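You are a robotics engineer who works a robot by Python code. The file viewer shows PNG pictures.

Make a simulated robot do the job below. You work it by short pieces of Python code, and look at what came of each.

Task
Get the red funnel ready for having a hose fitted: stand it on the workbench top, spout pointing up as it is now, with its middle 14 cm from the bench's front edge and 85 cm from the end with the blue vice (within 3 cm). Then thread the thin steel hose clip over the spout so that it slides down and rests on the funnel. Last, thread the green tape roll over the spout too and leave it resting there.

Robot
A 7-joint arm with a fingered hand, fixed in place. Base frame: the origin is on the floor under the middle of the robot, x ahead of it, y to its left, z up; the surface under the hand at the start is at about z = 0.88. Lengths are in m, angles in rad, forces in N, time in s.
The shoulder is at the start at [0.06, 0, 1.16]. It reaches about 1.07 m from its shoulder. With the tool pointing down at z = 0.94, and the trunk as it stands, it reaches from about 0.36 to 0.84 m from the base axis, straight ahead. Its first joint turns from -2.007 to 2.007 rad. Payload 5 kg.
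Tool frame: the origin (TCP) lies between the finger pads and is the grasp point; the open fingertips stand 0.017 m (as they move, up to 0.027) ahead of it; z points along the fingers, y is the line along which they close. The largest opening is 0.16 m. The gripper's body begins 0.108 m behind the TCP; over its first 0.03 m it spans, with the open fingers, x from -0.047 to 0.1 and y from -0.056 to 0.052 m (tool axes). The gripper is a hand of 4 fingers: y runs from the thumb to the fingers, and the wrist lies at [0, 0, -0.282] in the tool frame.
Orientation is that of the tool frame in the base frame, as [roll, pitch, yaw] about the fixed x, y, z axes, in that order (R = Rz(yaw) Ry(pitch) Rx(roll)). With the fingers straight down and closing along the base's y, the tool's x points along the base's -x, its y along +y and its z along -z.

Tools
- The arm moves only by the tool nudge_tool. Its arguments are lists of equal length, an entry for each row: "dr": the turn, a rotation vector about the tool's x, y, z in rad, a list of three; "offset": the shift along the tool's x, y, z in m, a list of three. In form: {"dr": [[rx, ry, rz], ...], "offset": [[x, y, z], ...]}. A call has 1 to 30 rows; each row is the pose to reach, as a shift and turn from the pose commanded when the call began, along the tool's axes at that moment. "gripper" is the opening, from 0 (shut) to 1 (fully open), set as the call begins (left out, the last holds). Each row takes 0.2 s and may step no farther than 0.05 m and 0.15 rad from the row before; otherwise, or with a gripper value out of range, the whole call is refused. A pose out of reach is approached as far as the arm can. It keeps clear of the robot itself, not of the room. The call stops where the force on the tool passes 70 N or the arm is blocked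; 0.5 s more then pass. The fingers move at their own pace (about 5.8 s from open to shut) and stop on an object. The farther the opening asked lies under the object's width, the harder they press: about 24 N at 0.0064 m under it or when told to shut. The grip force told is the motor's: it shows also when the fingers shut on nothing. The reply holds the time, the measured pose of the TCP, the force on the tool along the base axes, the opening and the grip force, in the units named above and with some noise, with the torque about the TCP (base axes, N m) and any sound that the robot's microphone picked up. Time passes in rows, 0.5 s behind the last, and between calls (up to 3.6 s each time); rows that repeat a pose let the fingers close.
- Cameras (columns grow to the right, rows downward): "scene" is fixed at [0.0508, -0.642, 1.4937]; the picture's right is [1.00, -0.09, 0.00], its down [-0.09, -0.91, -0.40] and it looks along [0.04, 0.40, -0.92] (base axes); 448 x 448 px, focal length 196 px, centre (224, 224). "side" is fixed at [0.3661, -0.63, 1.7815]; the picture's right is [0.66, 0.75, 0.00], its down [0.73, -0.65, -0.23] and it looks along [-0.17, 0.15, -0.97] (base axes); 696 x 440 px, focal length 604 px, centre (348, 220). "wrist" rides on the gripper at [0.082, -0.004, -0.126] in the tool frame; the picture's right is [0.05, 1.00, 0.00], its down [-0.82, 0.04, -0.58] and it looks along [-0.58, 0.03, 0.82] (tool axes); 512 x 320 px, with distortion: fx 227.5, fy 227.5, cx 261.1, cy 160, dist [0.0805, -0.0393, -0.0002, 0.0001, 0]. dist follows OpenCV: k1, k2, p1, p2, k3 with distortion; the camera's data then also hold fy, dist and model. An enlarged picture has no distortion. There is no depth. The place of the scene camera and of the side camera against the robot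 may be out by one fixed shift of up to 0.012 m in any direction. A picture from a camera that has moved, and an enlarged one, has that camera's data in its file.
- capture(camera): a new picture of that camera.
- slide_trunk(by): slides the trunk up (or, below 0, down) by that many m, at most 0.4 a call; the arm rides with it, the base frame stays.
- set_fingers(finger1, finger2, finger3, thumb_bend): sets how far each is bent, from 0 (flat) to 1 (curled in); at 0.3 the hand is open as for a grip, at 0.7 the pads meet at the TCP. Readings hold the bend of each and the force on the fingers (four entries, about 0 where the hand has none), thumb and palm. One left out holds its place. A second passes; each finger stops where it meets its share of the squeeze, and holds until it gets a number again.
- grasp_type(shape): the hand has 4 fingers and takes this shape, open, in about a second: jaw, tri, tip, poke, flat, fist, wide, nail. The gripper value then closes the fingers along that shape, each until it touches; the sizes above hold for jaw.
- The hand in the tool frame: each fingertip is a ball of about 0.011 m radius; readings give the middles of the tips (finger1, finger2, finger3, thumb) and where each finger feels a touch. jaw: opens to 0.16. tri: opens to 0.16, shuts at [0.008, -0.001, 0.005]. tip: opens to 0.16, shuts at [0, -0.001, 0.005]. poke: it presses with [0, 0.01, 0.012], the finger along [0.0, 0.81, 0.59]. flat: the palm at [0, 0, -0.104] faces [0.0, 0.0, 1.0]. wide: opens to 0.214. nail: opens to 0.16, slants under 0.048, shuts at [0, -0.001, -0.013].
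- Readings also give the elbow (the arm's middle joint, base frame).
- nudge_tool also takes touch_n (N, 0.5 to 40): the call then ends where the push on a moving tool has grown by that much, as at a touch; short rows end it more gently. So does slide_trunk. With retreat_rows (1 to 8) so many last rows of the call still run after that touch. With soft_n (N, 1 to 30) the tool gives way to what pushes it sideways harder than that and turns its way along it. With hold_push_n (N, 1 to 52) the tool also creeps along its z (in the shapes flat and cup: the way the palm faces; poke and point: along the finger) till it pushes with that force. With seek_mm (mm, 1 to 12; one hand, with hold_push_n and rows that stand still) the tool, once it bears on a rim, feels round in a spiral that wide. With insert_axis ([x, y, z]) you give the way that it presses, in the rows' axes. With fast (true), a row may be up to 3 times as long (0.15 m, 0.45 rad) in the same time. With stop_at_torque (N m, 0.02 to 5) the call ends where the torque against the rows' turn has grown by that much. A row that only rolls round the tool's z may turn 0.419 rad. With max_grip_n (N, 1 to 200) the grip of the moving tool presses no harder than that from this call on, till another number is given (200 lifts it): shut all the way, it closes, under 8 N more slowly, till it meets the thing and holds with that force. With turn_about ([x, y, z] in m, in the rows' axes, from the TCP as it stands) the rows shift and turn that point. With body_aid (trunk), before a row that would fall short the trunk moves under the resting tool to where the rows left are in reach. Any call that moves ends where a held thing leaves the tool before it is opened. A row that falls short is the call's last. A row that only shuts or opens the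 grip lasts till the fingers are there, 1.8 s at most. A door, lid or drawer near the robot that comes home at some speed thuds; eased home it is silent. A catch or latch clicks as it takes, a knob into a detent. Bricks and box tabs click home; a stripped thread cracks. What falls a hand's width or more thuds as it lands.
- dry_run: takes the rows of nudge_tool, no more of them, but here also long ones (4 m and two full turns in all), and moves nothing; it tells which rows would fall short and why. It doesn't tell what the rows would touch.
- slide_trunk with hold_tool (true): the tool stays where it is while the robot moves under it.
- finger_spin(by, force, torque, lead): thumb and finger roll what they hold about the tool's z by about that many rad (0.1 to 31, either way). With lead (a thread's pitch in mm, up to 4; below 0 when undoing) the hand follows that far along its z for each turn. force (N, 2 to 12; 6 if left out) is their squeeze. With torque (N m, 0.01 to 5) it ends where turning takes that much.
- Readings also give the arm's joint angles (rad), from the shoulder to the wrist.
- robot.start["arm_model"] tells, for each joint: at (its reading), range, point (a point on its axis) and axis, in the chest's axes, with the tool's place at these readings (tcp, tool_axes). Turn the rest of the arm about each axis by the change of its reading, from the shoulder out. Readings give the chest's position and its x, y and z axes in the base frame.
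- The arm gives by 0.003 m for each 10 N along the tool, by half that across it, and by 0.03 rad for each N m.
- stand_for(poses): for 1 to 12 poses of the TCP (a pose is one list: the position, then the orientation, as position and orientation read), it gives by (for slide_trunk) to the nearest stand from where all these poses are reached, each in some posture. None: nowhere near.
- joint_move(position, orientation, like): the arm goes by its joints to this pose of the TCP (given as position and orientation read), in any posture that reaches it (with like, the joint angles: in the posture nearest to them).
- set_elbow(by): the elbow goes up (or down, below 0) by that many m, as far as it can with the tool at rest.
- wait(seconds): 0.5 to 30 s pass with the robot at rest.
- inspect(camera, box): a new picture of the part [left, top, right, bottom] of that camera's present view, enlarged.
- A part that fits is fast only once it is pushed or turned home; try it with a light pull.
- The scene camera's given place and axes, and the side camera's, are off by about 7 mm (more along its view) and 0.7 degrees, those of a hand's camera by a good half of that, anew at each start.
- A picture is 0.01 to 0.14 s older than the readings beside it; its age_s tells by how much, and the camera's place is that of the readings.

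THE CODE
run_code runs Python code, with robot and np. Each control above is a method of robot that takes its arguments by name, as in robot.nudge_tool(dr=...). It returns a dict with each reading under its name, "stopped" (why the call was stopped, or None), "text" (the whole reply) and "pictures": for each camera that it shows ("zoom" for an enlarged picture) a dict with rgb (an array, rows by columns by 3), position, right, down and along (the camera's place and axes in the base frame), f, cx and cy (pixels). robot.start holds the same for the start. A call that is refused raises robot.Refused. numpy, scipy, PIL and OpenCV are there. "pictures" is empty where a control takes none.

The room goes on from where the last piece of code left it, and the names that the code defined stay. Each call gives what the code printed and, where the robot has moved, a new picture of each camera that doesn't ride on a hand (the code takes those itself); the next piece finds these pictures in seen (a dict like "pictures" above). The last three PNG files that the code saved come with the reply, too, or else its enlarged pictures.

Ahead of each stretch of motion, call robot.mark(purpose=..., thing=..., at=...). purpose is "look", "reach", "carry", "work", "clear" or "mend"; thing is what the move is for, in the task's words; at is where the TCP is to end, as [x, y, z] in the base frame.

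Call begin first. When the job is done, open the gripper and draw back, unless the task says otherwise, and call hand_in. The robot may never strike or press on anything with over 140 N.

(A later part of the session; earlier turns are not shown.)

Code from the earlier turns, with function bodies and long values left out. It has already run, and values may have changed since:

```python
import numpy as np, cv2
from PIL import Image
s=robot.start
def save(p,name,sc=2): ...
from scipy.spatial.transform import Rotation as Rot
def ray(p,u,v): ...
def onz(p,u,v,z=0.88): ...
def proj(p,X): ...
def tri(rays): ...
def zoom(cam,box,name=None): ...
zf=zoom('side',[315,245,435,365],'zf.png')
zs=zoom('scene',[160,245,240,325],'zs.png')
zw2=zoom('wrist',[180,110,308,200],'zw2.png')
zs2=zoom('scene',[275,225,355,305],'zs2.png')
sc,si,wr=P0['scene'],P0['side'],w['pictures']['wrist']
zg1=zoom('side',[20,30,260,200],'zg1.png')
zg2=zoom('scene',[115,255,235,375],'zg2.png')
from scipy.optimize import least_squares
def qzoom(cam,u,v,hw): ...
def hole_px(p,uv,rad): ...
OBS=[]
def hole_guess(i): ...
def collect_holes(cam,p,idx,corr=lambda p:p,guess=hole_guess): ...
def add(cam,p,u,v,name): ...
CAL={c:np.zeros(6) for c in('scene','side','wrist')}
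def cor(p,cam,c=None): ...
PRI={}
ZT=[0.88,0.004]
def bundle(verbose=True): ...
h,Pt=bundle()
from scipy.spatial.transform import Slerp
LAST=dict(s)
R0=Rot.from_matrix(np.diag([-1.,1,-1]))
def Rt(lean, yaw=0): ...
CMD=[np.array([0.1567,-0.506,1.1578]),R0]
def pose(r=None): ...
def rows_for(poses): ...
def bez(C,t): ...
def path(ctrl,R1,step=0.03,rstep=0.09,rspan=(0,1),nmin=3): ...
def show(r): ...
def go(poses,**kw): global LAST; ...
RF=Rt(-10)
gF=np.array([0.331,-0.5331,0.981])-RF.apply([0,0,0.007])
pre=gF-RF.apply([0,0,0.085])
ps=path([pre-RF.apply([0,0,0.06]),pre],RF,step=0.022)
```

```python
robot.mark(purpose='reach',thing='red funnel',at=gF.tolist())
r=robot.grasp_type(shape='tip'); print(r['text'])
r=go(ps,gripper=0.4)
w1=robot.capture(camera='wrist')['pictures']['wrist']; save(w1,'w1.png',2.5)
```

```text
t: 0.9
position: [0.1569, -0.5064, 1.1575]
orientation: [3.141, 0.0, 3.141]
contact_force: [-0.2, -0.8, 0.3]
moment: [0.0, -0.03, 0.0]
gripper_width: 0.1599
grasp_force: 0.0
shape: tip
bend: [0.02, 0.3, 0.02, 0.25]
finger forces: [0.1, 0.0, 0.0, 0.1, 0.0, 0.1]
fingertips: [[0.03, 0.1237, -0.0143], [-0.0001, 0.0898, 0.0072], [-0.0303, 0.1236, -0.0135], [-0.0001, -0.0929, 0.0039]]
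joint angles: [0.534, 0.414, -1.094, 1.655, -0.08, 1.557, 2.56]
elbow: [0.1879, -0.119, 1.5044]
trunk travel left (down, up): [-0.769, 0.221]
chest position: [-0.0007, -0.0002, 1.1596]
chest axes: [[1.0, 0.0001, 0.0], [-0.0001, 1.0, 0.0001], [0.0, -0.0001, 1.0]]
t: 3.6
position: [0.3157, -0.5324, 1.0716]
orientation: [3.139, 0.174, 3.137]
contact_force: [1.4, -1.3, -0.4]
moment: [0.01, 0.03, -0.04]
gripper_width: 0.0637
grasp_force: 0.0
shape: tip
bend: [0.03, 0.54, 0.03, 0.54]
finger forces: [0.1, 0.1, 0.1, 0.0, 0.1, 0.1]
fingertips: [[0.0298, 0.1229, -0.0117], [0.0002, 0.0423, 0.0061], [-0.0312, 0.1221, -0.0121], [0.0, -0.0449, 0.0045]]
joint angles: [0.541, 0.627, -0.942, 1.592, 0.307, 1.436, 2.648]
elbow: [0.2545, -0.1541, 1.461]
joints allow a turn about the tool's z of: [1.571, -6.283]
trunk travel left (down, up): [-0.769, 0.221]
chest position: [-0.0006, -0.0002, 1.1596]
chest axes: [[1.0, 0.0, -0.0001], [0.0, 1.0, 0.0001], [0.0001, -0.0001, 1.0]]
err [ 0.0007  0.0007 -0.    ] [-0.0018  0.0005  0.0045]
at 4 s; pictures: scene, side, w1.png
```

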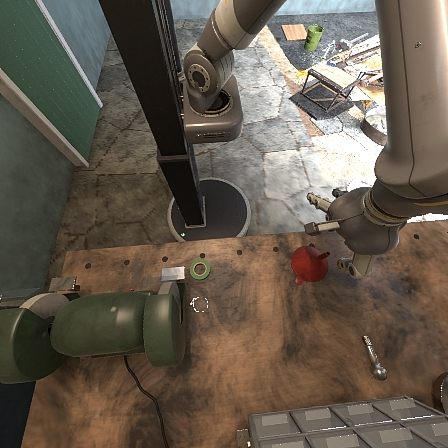

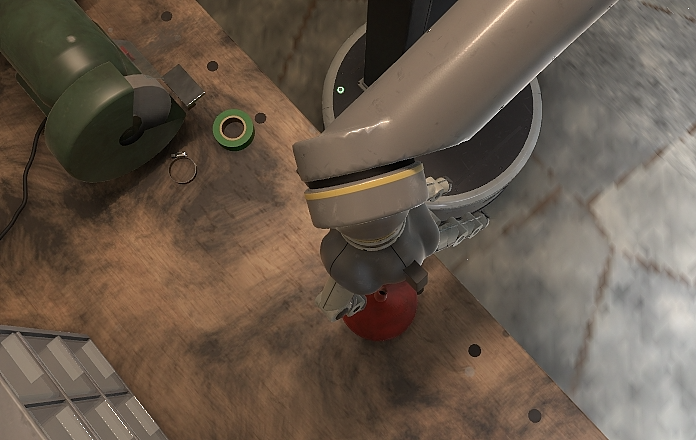

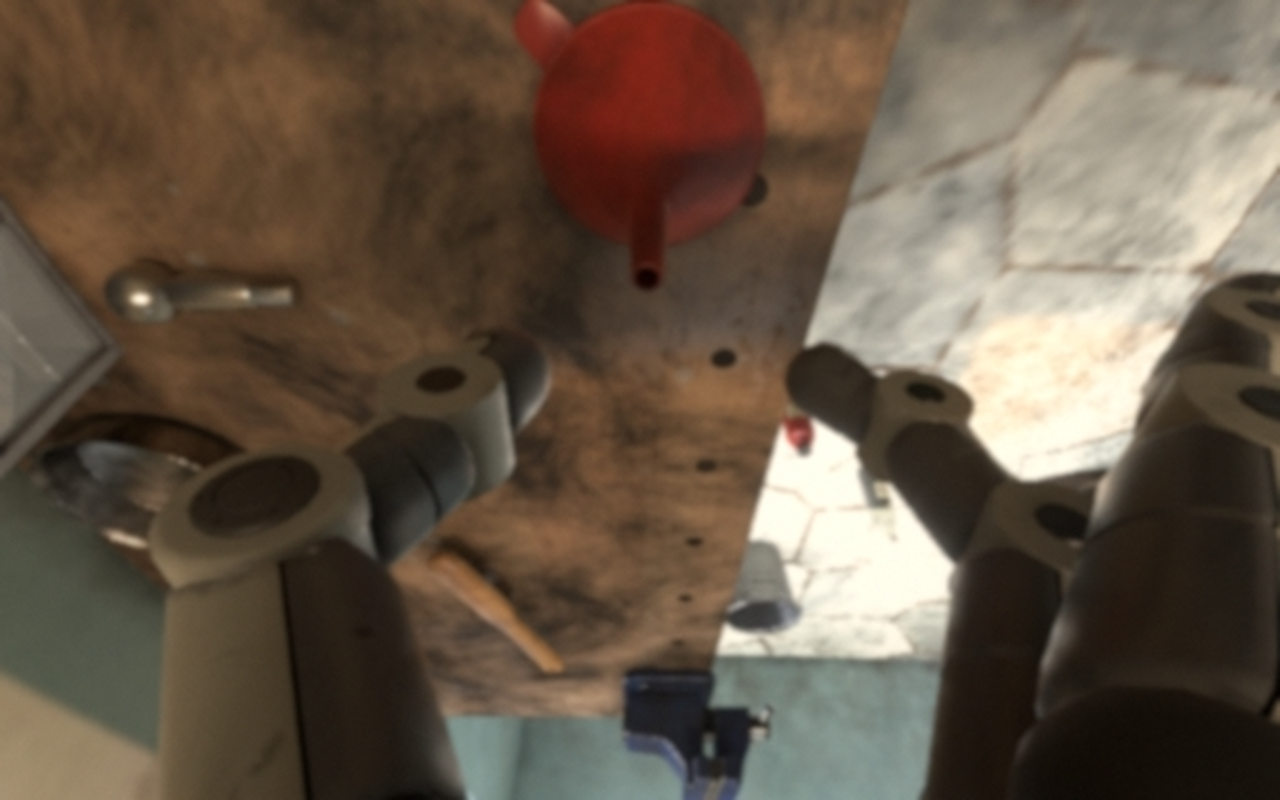

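```python
hg=lambda i:h[:3]+i*h[3]*np.array([np.cos(h[4]),np.sin(h[4]),0])
collect_holes('wrist',w1,[3,4,5,6,7],lambda p:cor(p,'wrist'),hg)
collect_holes('side',si,[-1],lambda p:cor(p,'side'),hg)
ze=zoom('wrist',[170,230,314,320]);save(ze,'ze.png',2)
zsp=zoom('wrist',[216,70,302,124]);save(zsp,'zsp.png',2)
zfs=zoom('scene',[280,215,370,305]);save(zfs,'zfs.png',2)
```

```text
wrist 3 [253.4 161.8] [262.5 162.3] [45.6 61.5] 67.4 [ 0.4755 -0.4784  0.88  ]
wrist 4 [252.8 162.1] [260.5 162.1] [31.8 50.8] 55.7 [ 0.5959 -0.4775  0.88  ]
wrist 5 [253.1 164.4] [259.8 163.9] [21.8 42.6] 47.6 [ 0.7166 -0.4767  0.88  ]
wrist 6 [255.7 162.4] [261.3 162. ] [16.4 37. ] 41.5 [ 0.8369 -0.4757  0.88  ]
wrist 7 [257.  165.7] [262.  165.6] [12.4 33.4] 36.8 [ 0.9569 -0.4748  0.88  ]
side -1 [353.4 220.5] [353.8 220.2] [64.7 69.7] 73.5 [-0.0057 -0.4794  0.88  ]
None {'along': array([ 0.7084,  0.027 , -0.7053]), 'f': 820.7, 'cx': 323.1, 'cy': -244.8, 'rgb': (320, 512, 3)}
None {'along': array([ 0.7084,  0.027 , -0.7053]), 'f': 1361.0, 'cx': 268.4, 'cy': 533.1, 'rgb': (320, 512, 3)}
None {'along': array([ 0.0376,  0.3993, -0.9161]), 'f': 973.2, 'cx': -278.8, 'cy': 44.8, 'rgb': (448, 448, 3)}
at 4 s; pictures: ze.png, zsp.png, zfs.png
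```

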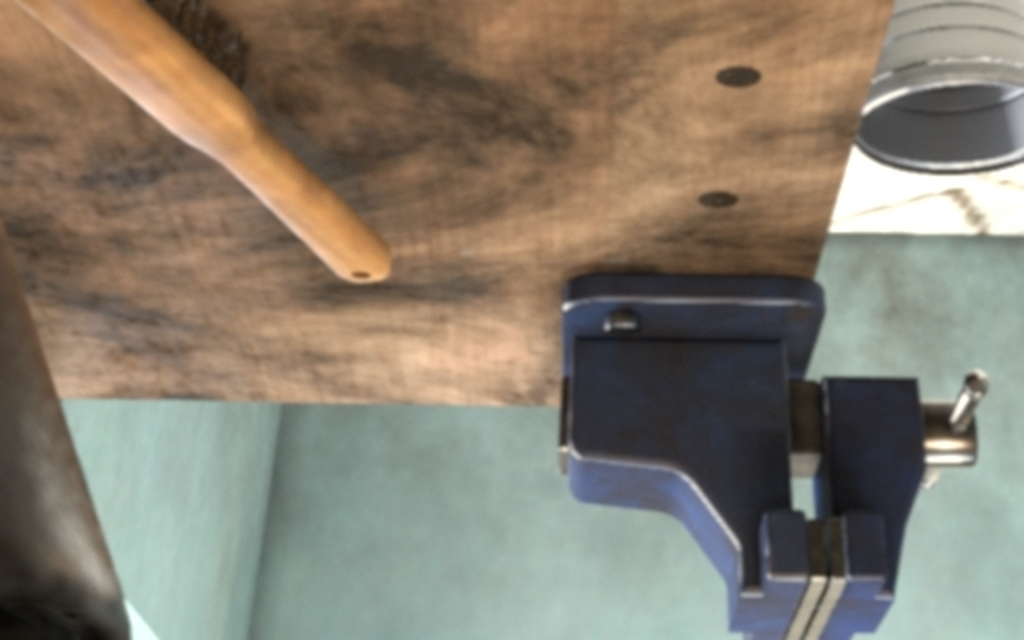

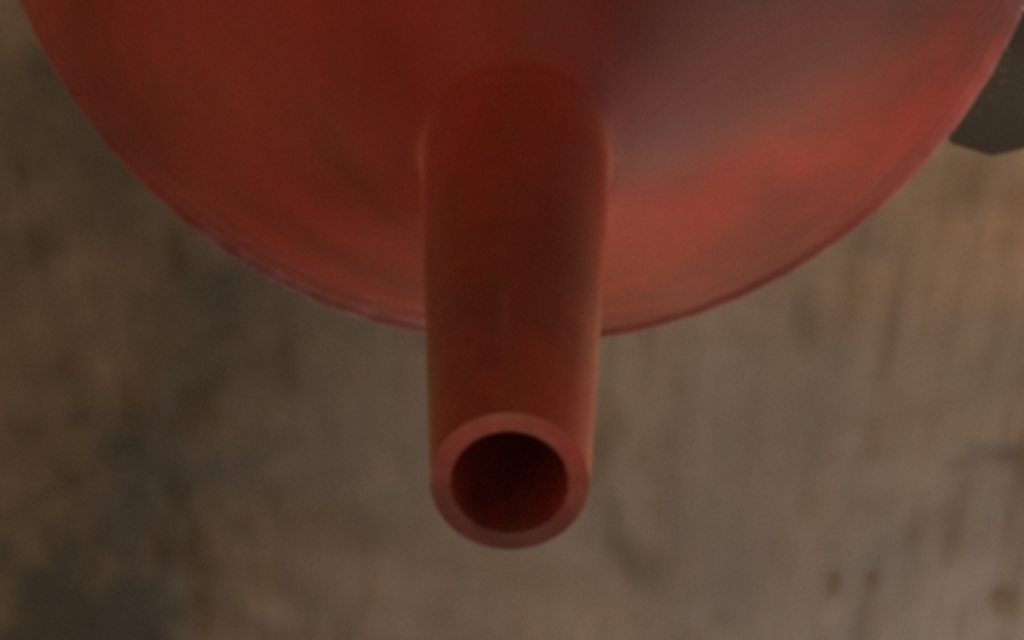

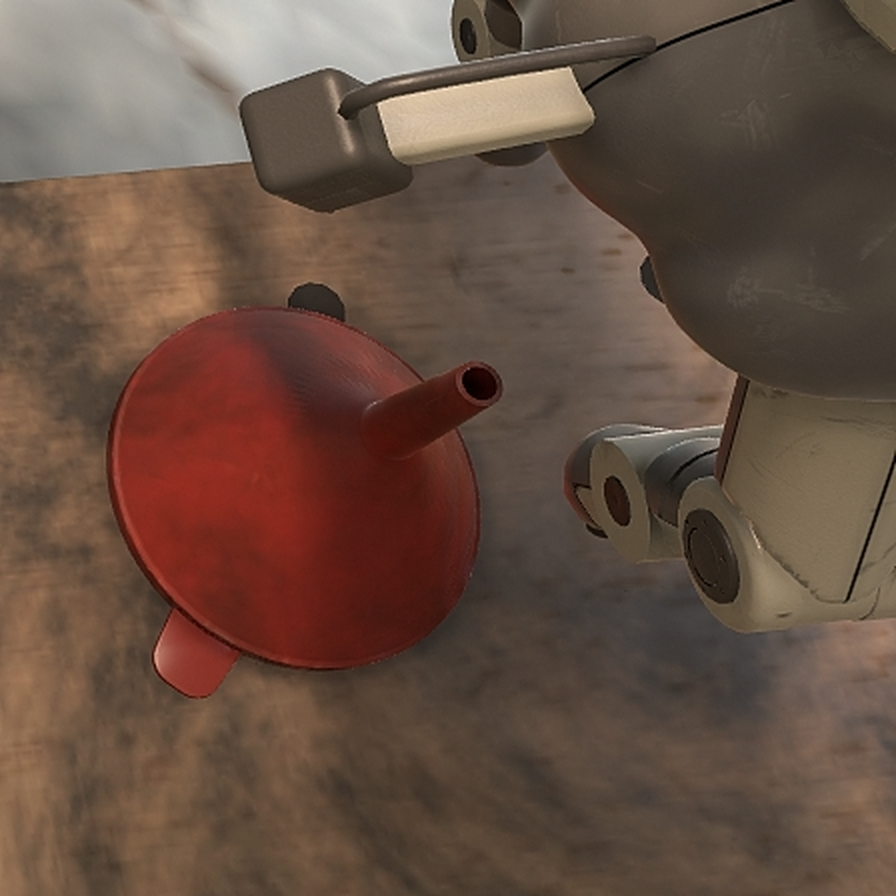

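```python
add('wrist',zsp,510/2-.25,481/2-.25,'spout0');add('scene',zfs,479/2-.25,383.5/2-.25,'spout0')
h,Pt=bundle()
zt=h[2]
print('end',[onz(cor(ze,'wrist'),u/2-.25,v/2-.25,zt) for u,v in [(66,399),(280,402.5),(555,406)]])
print('front',[onz(cor(ze,'wrist'),u/2-.25,v/2-.25,zt) for u,v in [(893,0),(830,228)]],[onz(cor(w1,'wrist'),u/2.5-.3,v/2.5-.3,zt) for u,v in [(909,0),(808,335),(760,500)]])
print('edge scene',[onz(cor(sc,'scene'),u/2.5,v/2.5,zt) for u,v in [(167,629),(440,605),(700,585),(900,567),(1119,549),(90,955),(52,1119)]])
print('edge side',[onz(cor(si,'side'),u/2,v/2,zt) for u,v in [(392,0),(645,268),(800,437),(1216,879)]])
def circ(c,r,n=60,R=np.eye(3)):
    a=np.linspace(0,2*np.pi,n);return np.array(c)+(np.c_[np.cos(a),np.sin(a),0*a]*r)@R.T
def overlay(p,cam,curves,name,sc=2):
    im=cv2.resize(p['rgb'].astype(np.uint8),None,fx=sc,fy=sc,interpolation=cv2.INTER_CUBIC)
    for c in curves:
        for u,v in proj(cor(p,cam),c):
            if abs(u)<5000 and abs(v)<5000: cv2.circle(im,(int(round((u+.5)*sc-.5)),int(round((v+.5)*sc-.5))),1,(0,255,255),-1)
    Image.fromarray(im).save(name)
def ball(p,cam,c,r=0.011):
    d=c-cor(p,cam)['position'];d/=np.linalg.norm(d);a=np.cross(d,[0.1,1,0.2]);a/=np.linalg.norm(a);b=np.cross(d,a)
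    return circ(c,r,40,np.c_[a,b,d])
def tips(r=None):
    r=r or LAST;p,R=pose(r);return p+R.apply(np.array(r['fingertips']))
zt1=zoom('wrist',[160,90,380,220])
overlay(zt1,'wrist',[ball(zt1,'wrist',c) for c in tips()]+[circ(Pt['spout0'],0.0065)],'ov.png',2.5)
overlay(zfs,'scene',[ball(zfs,'scene',c) for c in tips()]+[circ(Pt['spout0'],0.0065),circ([*Pt['spout0'][:2],0.883],0.06),circ([*Pt['spout0'][:2],0.95],0.009)],'ov2.png',2)
```

```text
{'scene': array([-0.005 , -0.0032, -0.0089, -0.0037,  0.0031, -0.0003]), 'side': array([0.002 , 0.0018, 0.0054, 0.0043, 0.002 , 0.0087]), 'wrist': array([-0.0001, -0.    , -0.0022,  0.0007, -0.0093,  0.0115])}
holes [ 0.1138 -0.4788  0.8783  0.1212 -0.0035]
clip0 [-0.0189 -0.6246  0.887 ]
guardlow [-0.0519 -0.5695  0.9553]
guardtop [-0.0517 -0.6063  1.0894]
rest1 [-0.0475 -0.5293  0.982 ]
rest2 [-0.1077 -0.5291  0.9804]
rest3 [-0.0478 -0.562   0.9813]
rest4 [-0.1072 -0.5613  0.9809]
shield1 [-0.0421 -0.5696  1.0856]
shield2 [-0.0434 -0.5852  1.105 ]
spout0 [ 0.3307 -0.5361  1.0039]
tape0 [-0.0158 -0.5238  0.8964]
end [array([ 1.2644, -0.8424,  0.8783]), array([ 1.2637, -0.7184,  0.8783]), array([ 1.2609, -0.5584,  0.8783])]
front [array([ 0.7764, -0.4282,  0.8783]), array([ 0.9923, -0.4278,  0.8783])] [array([ 0.2694, -0.4257,  0.8783]), array([ 0.4535, -0.4266,  0.8783]), array([ 0.645 , -0.4274,  0.8783])]
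edge scene [array([-0.4486, -0.4228,  0.8783]), array([-0.0929, -0.4231,  0.8783]), array([ 0.2599, -0.4276,  0.8783]), array([ 0.542 , -0.4273,  0.8783]), array([ 0.8608, -0.4295,  0.8783]), array([-0.4505, -0.7688,  0.8783]), array([-0.4505, -0.8924,  0.8783])]
edge side [array([-0.241 , -0.4224,  0.8783]), array([ 0.0788, -0.423 ,  0.8783]), array([ 0.2609, -0.4259,  0.8783]), array([ 0.6895, -0.427 ,  0.8783])]
None {'along': array([ 0.7084,  0.027 , -0.7053]), 'f': 538.2, 'cx': 235.7, 'cy': 171.5, 'rgb': (320, 512, 3)}
at 4 s; pictures: ov.png, ov2.png
```

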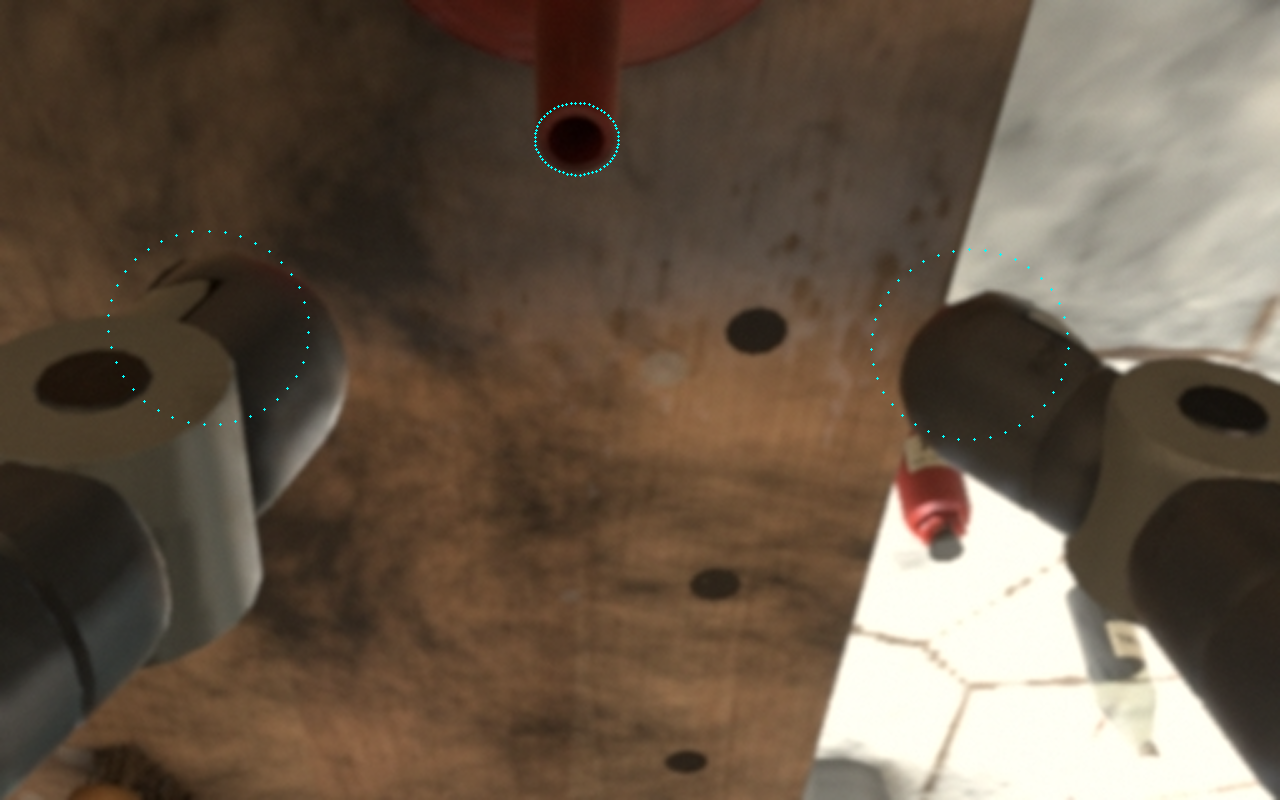

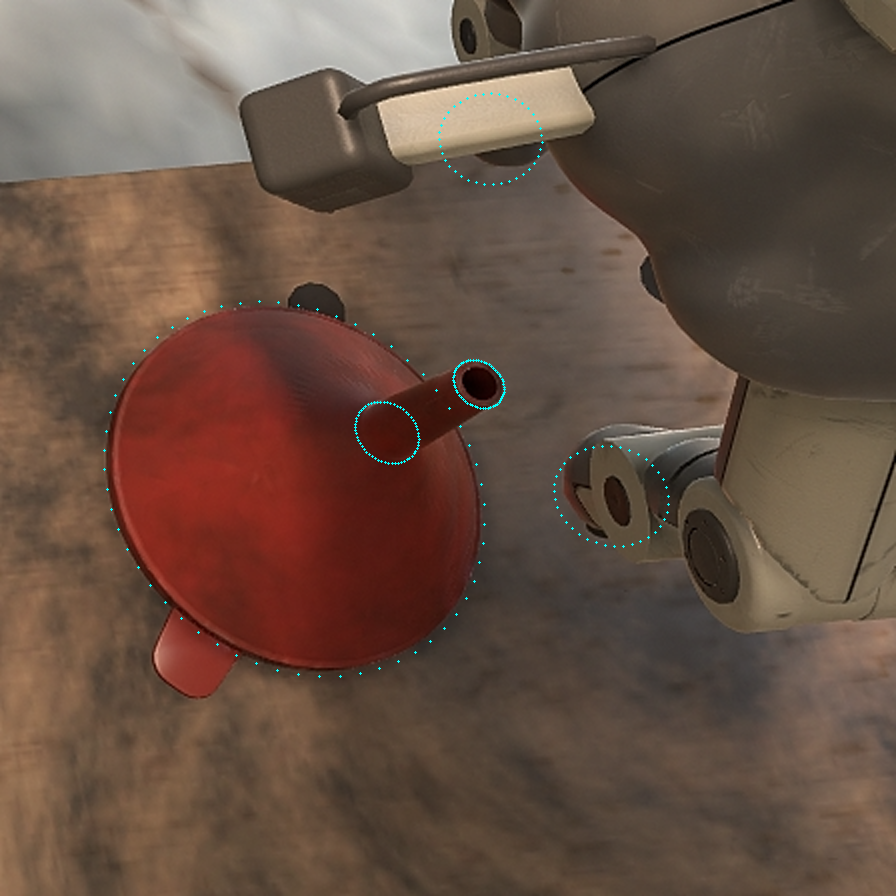

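```python
zsi=zoom('side',[300,260,417,334])
p,R=pose()
mid=[p+R.apply([0,y,0.005]) for y in np.linspace(-0.07,0.05,60)]
overlay(zsi,'side',[ball(zsi,'side',c) for c in tips()]+[circ(Pt['spout0'],0.0065),mid],'ov.png',2)
zsi2=zoom('side',[380,160,500,260])
overlay(zsi2,'side',[ball(zsi,'side',c) for c in tips()],'ov2.png',2)
print(R.inv().apply(w1['position']-p))
```

```text
None {'along': array([-0.1698,  0.1501, -0.974 ]), 'f': 3594.0, 'cx': 285.6, 'cy': -237.8, 'rgb': (440, 696, 3)}
None {'along': array([-0.1698,  0.1501, -0.974 ]), 'f': 2659.6, 'cx': -56.8, 'cy': 264.0, 'rgb': (440, 696, 3)}
[ 0.0791 -0.0039 -0.1257]
at 4 s; pictures: ov.png, ov2.png
```

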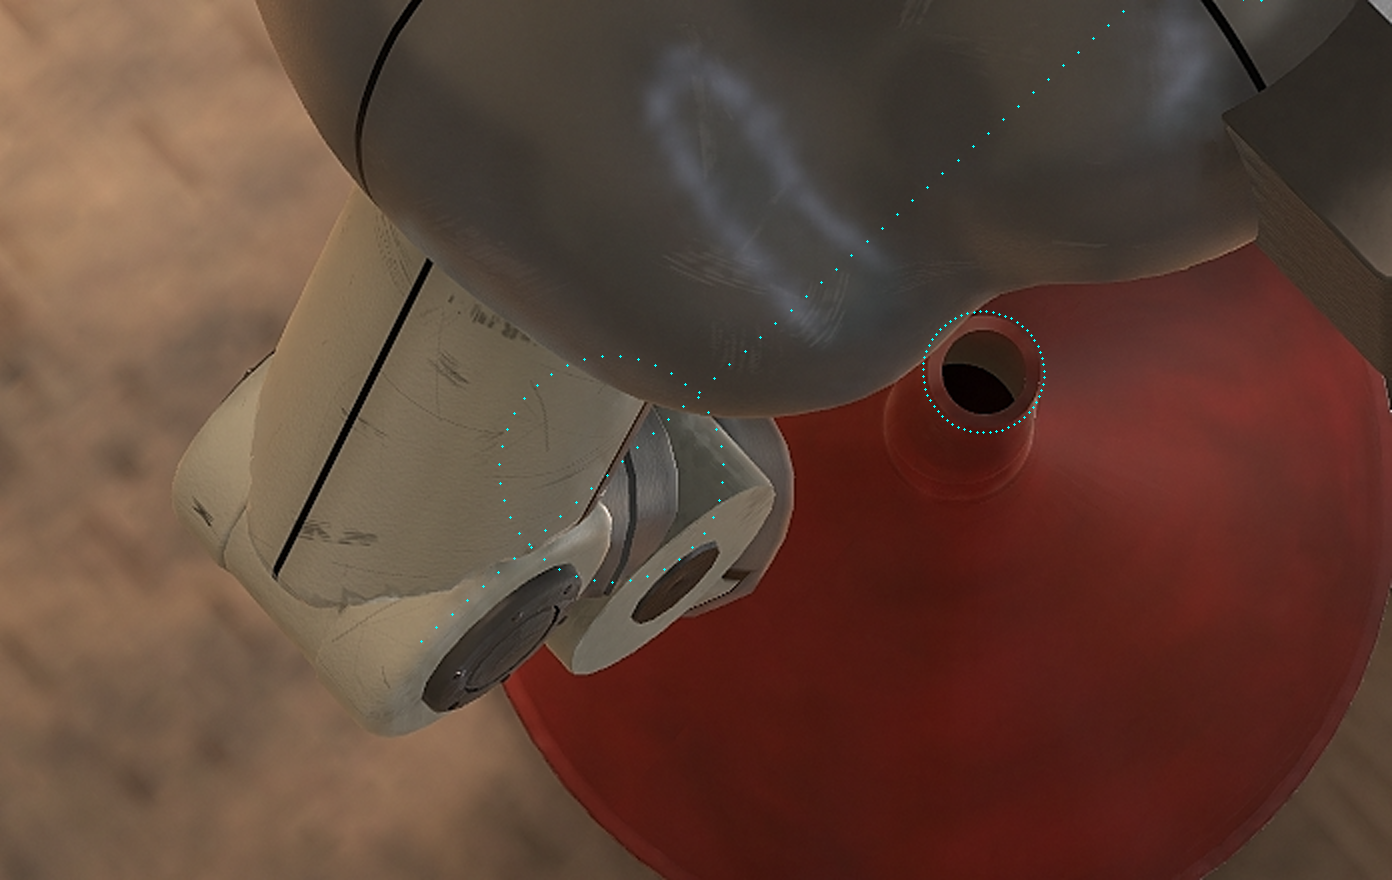

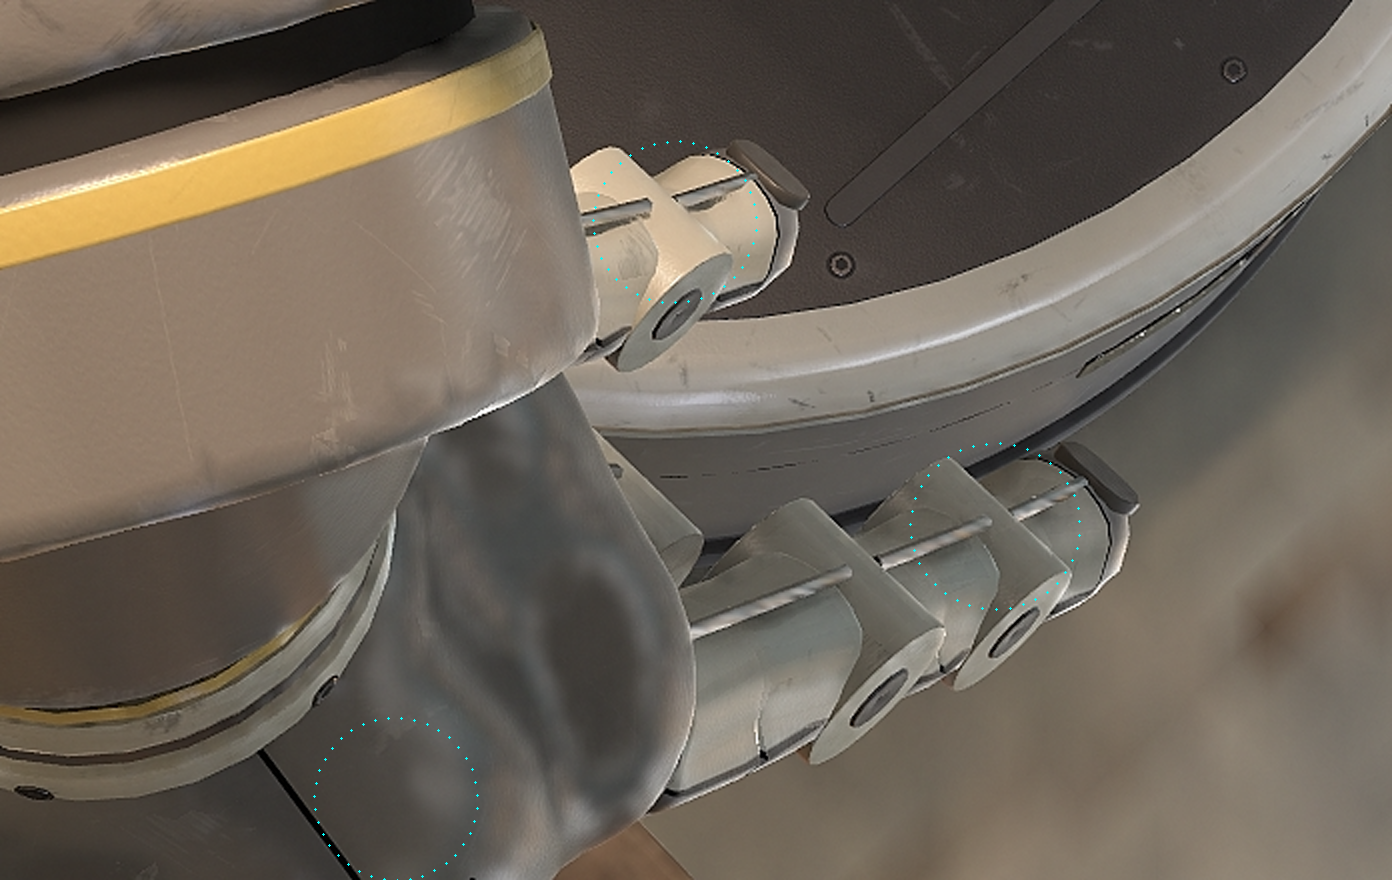

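```python
p,R=pose()
T1=p+R.apply(np.array([[0.03,0.1225,-0.012],[0,0.0425,0.0062],[-0.03,0.1225,-0.012],[0,-0.0448,0.0043]]))
for i,n in enumerate(['f1a','f2a','f3a','tha']): PRI[n]=(T1[i],np.full(3,0.0006))
def addS(cam,p,u,v,name,sc): add(cam,p,(u+.5)/sc-.5,(v+.5)/sc-.5,name)
addS('wrist',zt1,246,366,'tha',2.5);addS('wrist',zt1,1001,380,'f2a',2.5)
addS('side',zsi,680,484,'tha',2);addS('side',zsi2,720,232,'f1a',2);addS('side',zsi2,1047,536,'f3a',2)
addS('scene',zfs,621,476,'tha',2);addS('scene',zfs,512,120,'f2a',2)
h,Pt=bundle();print(T1)
zt=h[2]
print('end',[onz(cor(ze,'wrist'),u/2-.25,v/2-.25,zt) for u,v in [(66,399),(280,402.5),(555,406)]])
print('front',[onz(cor(ze,'wrist'),u/2-.25,v/2-.25,zt) for u,v in [(893,0),(830,228)]],[onz(cor(w1,'wrist'),u/2.5-.3,v/2.5-.3,zt) for u,v in [(909,0),(808,335),(760,500)]])
print('edge scene',[onz(cor(sc,'scene'),u/2.5,v/2.5,zt) for u,v in [(167,629),(440,605),(700,585),(900,567),(1119,549),(90,955),(52,1119)]])
overlay(zt1,'wrist',[ball(zt1,'wrist',c) for c in T1]+[circ(Pt['spout0'],0.0062)],'ov.png',2.5)
overlay(zsi,'side',[ball(zsi,'side',c) for c in T1]+[circ(Pt['spout0'],0.0062),mid],'ov2.png',2)
overlay(zsi2,'side',[ball(zsi,'side',c) for c in T1],'ov3.png',2)
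```

```text
scene tha [0.8 0.1]
{'scene': array([-0.0089, -0.0012, -0.0078, -0.0076,  0.0036,  0.0005]), 'side': array([-0.0036, -0.0027,  0.0093,  0.0005,  0.0009,  0.0101]), 'wrist': array([-0.0036, -0.0041, -0.0037,  0.0008, -0.0108,  0.0119])}
holes [ 0.1095 -0.4832  0.8791  0.1205 -0.0044]
clip0 [-0.0225 -0.6281  0.8889]
f1a [ 0.2844 -0.41    1.0785]
f2a [ 0.3175 -0.4897  1.0659]
f3a [ 0.3442 -0.4103  1.0888]
guardlow [-0.0552 -0.573   0.9569]
guardtop [-0.0548 -0.6091  1.091 ]
rest1 [-0.0508 -0.5331  0.9834]
rest2 [-0.1107 -0.5328  0.9816]
rest3 [-0.0511 -0.5655  0.9828]
rest4 [-0.1102 -0.5647  0.9822]
shield1 [-0.0454 -0.5728  1.087 ]
shield2 [-0.0466 -0.5881  1.1064]
spout0 [ 0.3249 -0.54    1.005 ]
tape0 [-0.0194 -0.5279  0.8978]
tha [ 0.3157 -0.5767  1.067 ]
[[ 0.2846 -0.4098  1.0785]
 [ 0.3169 -0.4899  1.0656]
 [ 0.3437 -0.4101  1.0889]
 [ 0.3163 -0.5772  1.0673]]
end [array([ 1.2519, -0.8451,  0.8791]), array([ 1.251 , -0.7221,  0.8791]), array([ 1.2481, -0.5634,  0.8791])]
front [array([ 0.7678, -0.4337,  0.8791]), array([ 0.9818, -0.4336,  0.8791])] [array([ 0.2653, -0.4306,  0.8791]), array([ 0.4478, -0.4317,  0.8791]), array([ 0.6376, -0.4328,  0.8791])]
edge scene [array([-0.4498, -0.427 ,  0.8791]), array([-0.096 , -0.4276,  0.8791]), array([ 0.2548, -0.4324,  0.8791]), array([ 0.5354, -0.4324,  0.8791]), array([ 0.8523, -0.4349,  0.8791]), array([-0.453 , -0.7714,  0.8791]), array([-0.4535, -0.8948,  0.8791])]
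at 4 s; pictures: ov.png, ov2.png, ov3.png
```

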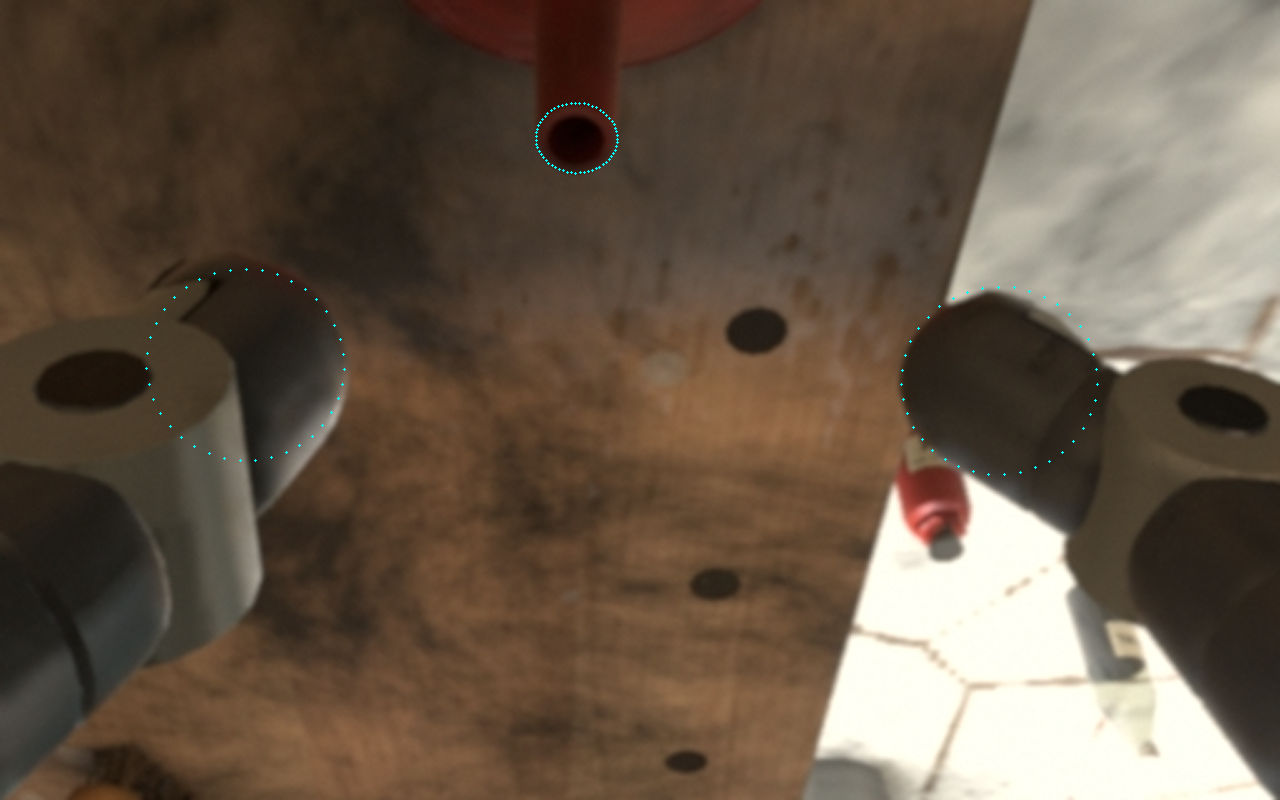

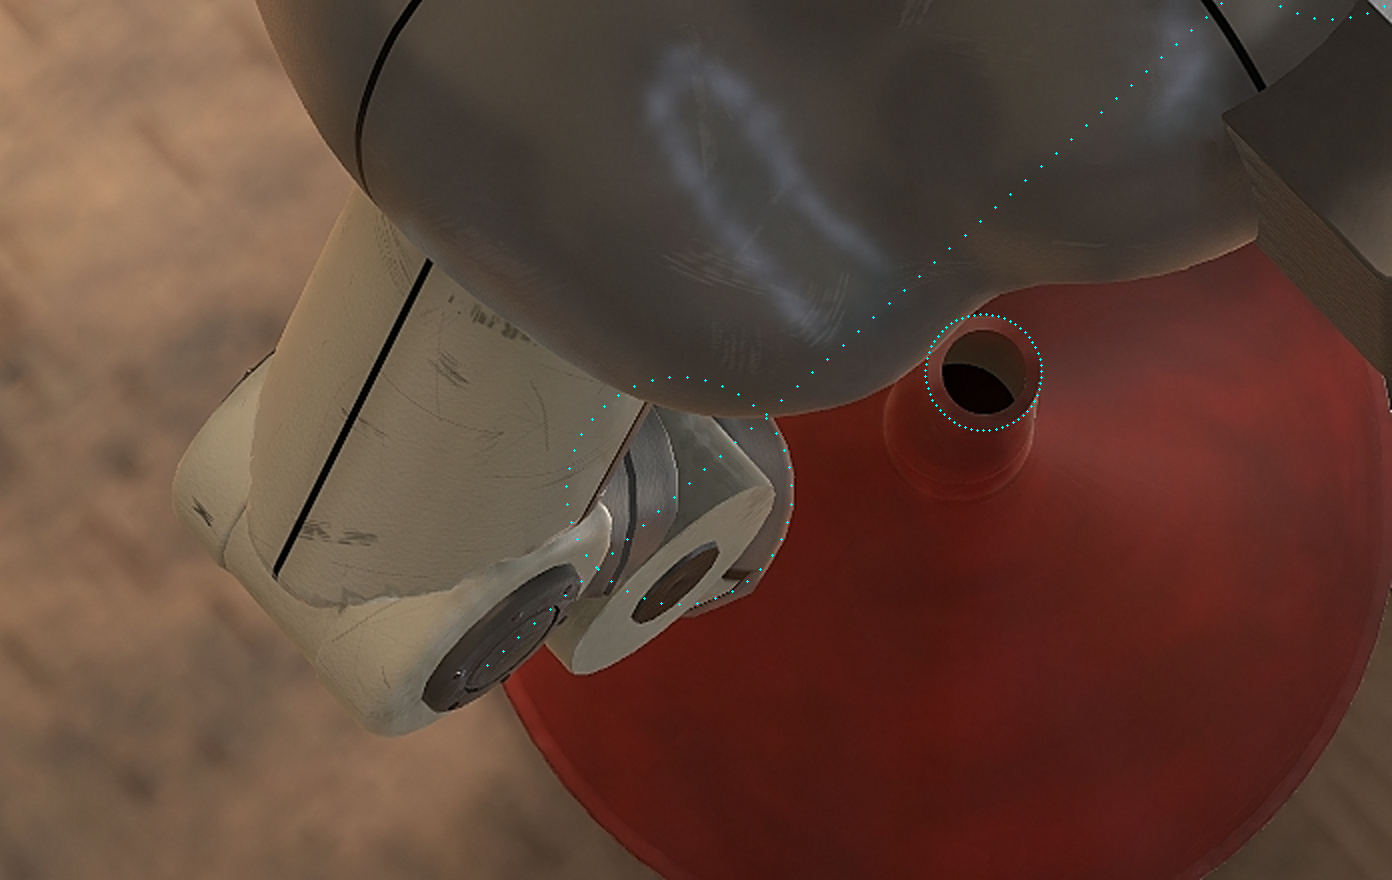

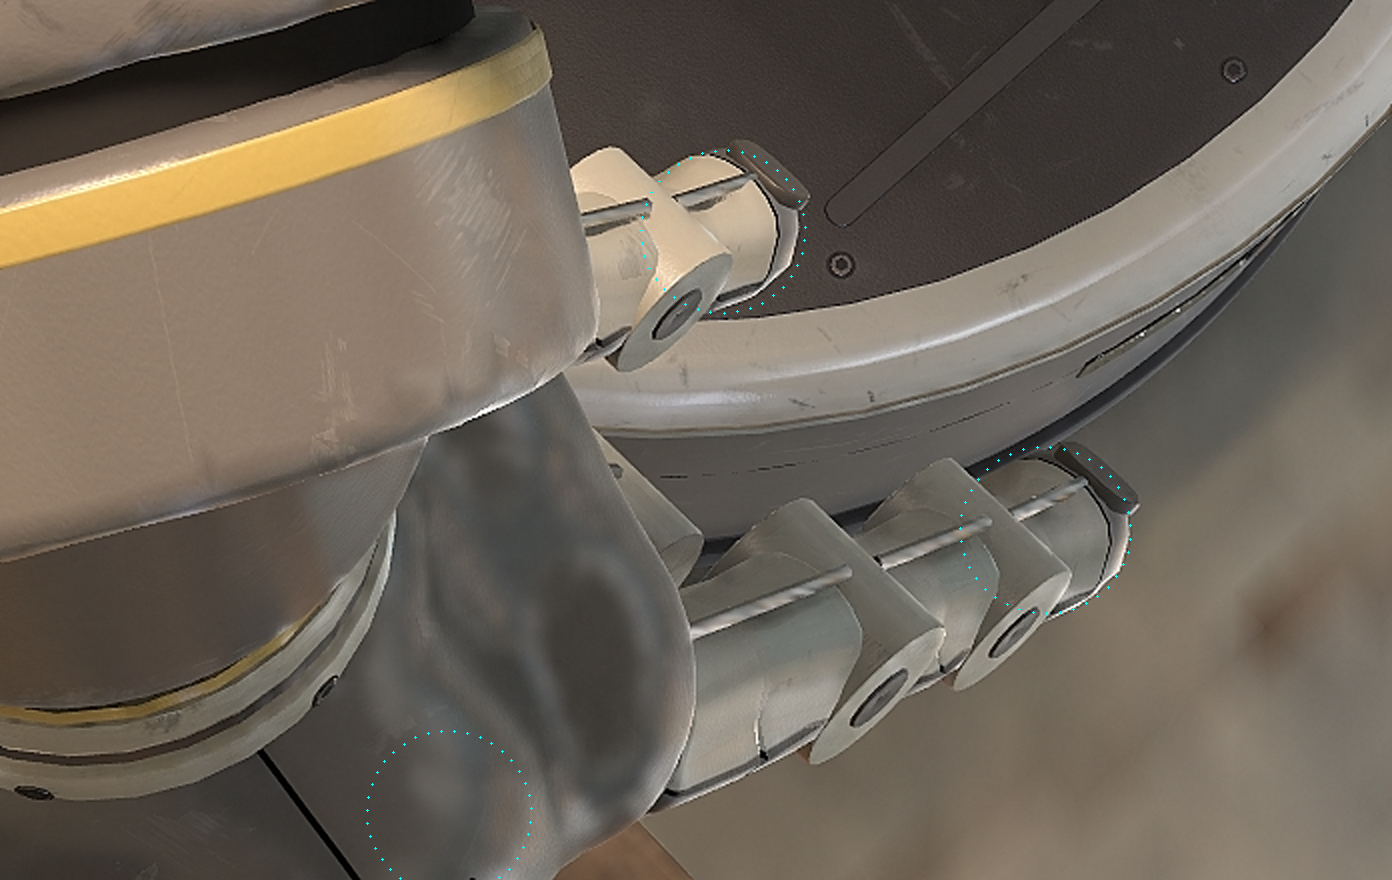

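```python
TARGET=np.array([0.399,-0.572])
gF=np.array([0.3249,-0.540,0.982])-RF.apply([0,-0.001,0.005])-[0.0004,0.0004,0]
robot.mark(purpose='reach',thing='red funnel',at=gF.tolist())
r=go(path([gF+[-0.003,0,0.04],gF],RF,step=0.018),gripper=0.22,max_grip_n=10)
z=zoom('wrist',[180,60,340,200]);overlay(z,'wrist',[ball(z,'wrist',c) for c in tips()]+[circ(Pt['spout0'],0.0062),circ([0.3249,-0.54,0.982],0.0072)],'ov.png',2.5)
z2=zoom('scene',[280,215,370,305]);overlay(z2,'scene',[ball(z2,'scene',c) for c in tips()],'ov2.png',2)
print(tips())
```

```text
t: 5.5
position: [0.3247, -0.5401, 0.9849]
orientation: [3.139, 0.175, 3.137]
contact_force: [1.0, 0.4, 0.1]
moment: [-0.02, 0.03, -0.01]
gripper_width: 0.0348
grasp_force: 0.1
shape: tip
bend: [0.05, 0.61, 0.03, 0.61]
finger forces: [0.1, 0.1, 0.1, 0.1, 0.1, 0.0]
fingertips: [[0.0302, 0.1184, -0.0092], [-0.0012, 0.0276, 0.0068], [-0.0298, 0.1208, -0.0114], [0.0002, -0.0298, 0.0046]]
joint angles: [0.588, 0.74, -0.86, 1.637, 0.468, 1.274, 2.63]
elbow: [0.2769, -0.1821, 1.4269]
joints allow a turn about the tool's z of: [1.396, -6.283]
trunk travel left (down, up): [-0.769, 0.221]
chest position: [-0.0002, -0.0011, 1.1591]
chest axes: [[1.0, 0.0, -0.0001], [0.0, 1.0, 0.0001], [0.0001, -0.0001, 1.0]]
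err [ 0.0011 -0.0007 -0.002 ] [-0.0018 -0.0005  0.0045]
None {'along': array([ 0.7097,  0.0299, -0.7038]), 'f': 525.4, 'cx': 258.3, 'cy': 227.7, 'rgb': (320, 512, 3)}
None {'along': array([ 0.0376,  0.3993, -0.9161]), 'f': 973.2, 'cx': -278.8, 'cy': 44.8, 'rgb': (448, 448, 3)}
[[ 0.2939 -0.4216  0.989 ]
 [ 0.3272 -0.5125  0.9785]
 [ 0.3526 -0.4195  1.0016]
 [ 0.3252 -0.5699  0.9803]]
at 5 s; pictures: scene, side, ov.png, ov2.png
```

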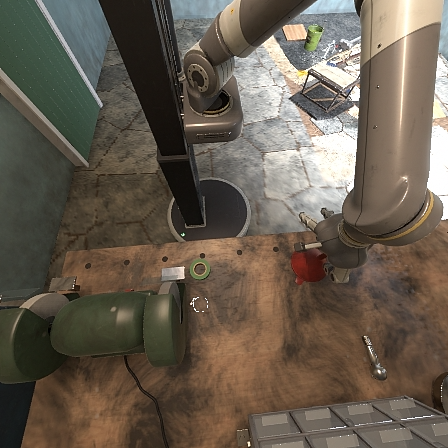

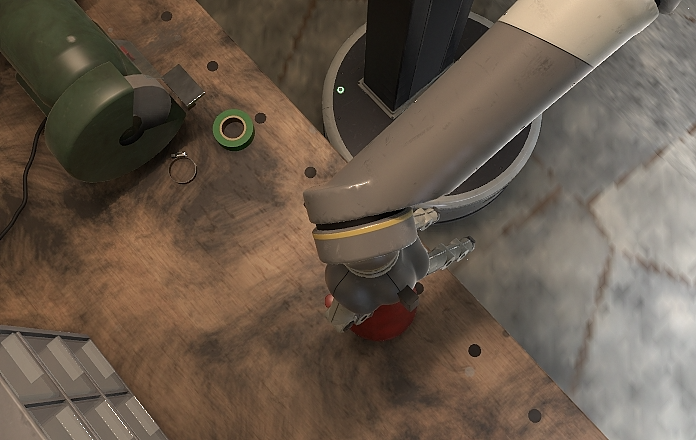

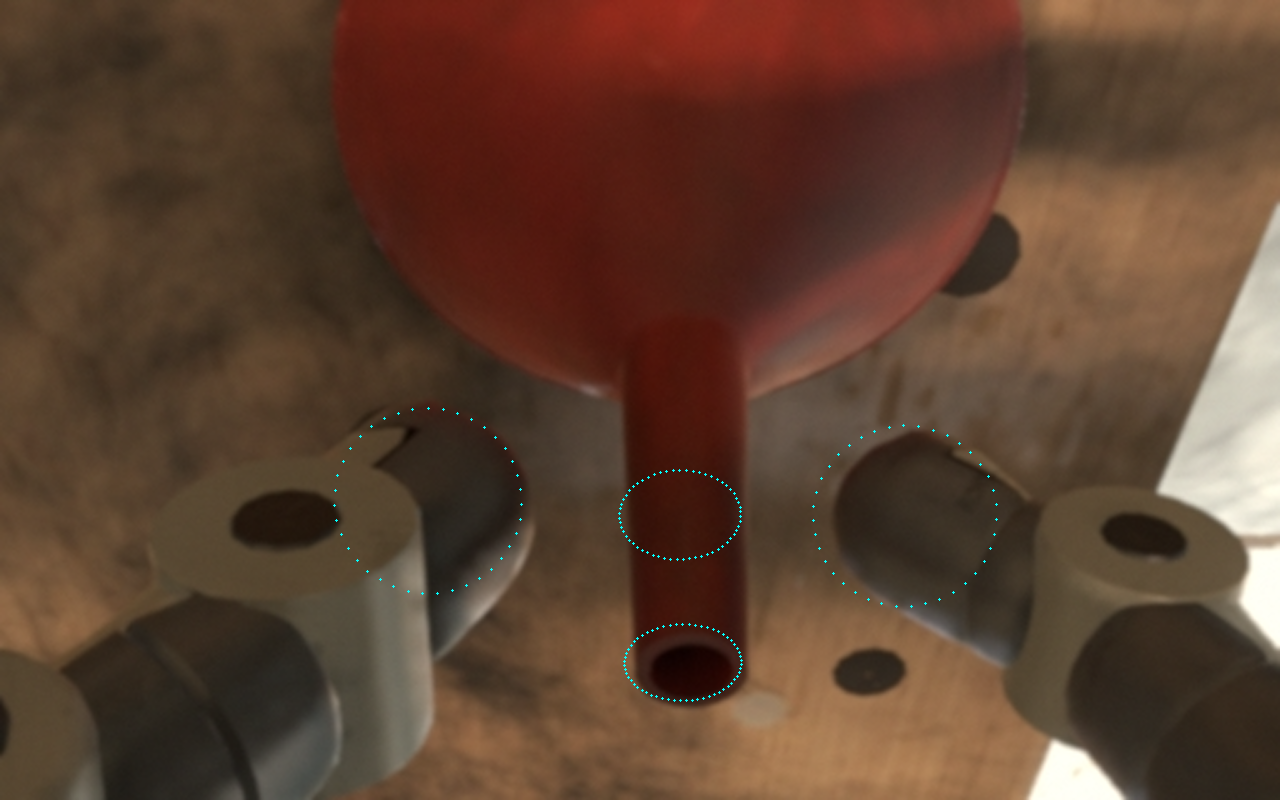

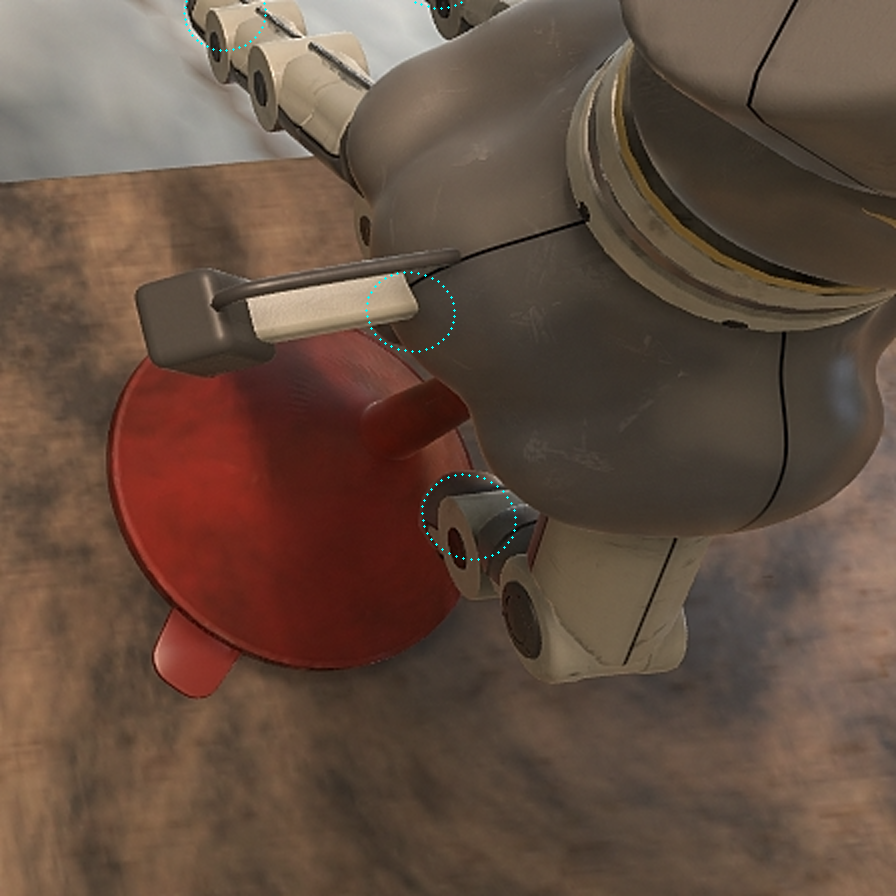

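```python
def hold(n=1): return [(CMD[0].copy(),CMD[1])]*n
r=go(hold(1),gripper=0.0,max_grip_n=10)
z=zoom('wrist',[180,60,340,200]);overlay(z,'wrist',[ball(z,'wrist',c) for c in tips()]+[circ(Pt['spout0'],0.0062),circ([0.3249,-0.54,0.982],0.0072)],'ov.png',2.5)
print(tips())
```

```text
t: 7.2
position: [0.3245, -0.5402, 0.985]
orientation: [3.139, 0.175, 3.137]
contact_force: [0.5, -1.2, 0.2]
mean force: [0.11, -0.09, 0.12]
moment: [0.0, 0.01, -0.02]
gripper_width: 0.0134
grasp_force: 9.5
shape: tip
bend: [0.12, 0.67, 0.11, 0.66]
finger forces: [0.0, 8.2, 0.1, 0.0, 8.3, 0.1]
fingertips: [[0.0301, 0.1128, -0.0033], [0.0002, 0.0162, 0.0061], [-0.03, 0.1143, -0.0058], [-0.0003, -0.0198, 0.0045]]
touch: [-, [0.0004, 0.0084, 0.006], -, [0.001, -0.0086, 0.0049]]
joint angles: [0.588, 0.74, -0.86, 1.637, 0.468, 1.274, 2.63]
elbow: [0.2756, -0.1787, 1.4247]
joints allow a turn about the tool's z of: [1.396, -6.283]
trunk travel left (down, up): [-0.769, 0.221]
chest position: [-0.0002, -0.0011, 1.1591]
chest axes: [[1.0, 0.0, 0.0], [0.0, 1.0, 0.0001], [0.0, -0.0001, 1.0]]
err [ 0.0009 -0.0008 -0.0019] [-0.0018 -0.0005  0.0045]
None {'along': array([ 0.7099,  0.0295, -0.7037]), 'f': 525.4, 'cx': 258.3, 'cy': 227.7, 'rgb': (320, 512, 3)}
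[[ 0.2948 -0.4273  0.9833]
 [ 0.3254 -0.524   0.979 ]
 [ 0.3535 -0.426   0.9962]
 [ 0.3255 -0.56    0.9806]]
at 7 s; pictures: scene, side, ov.png
```

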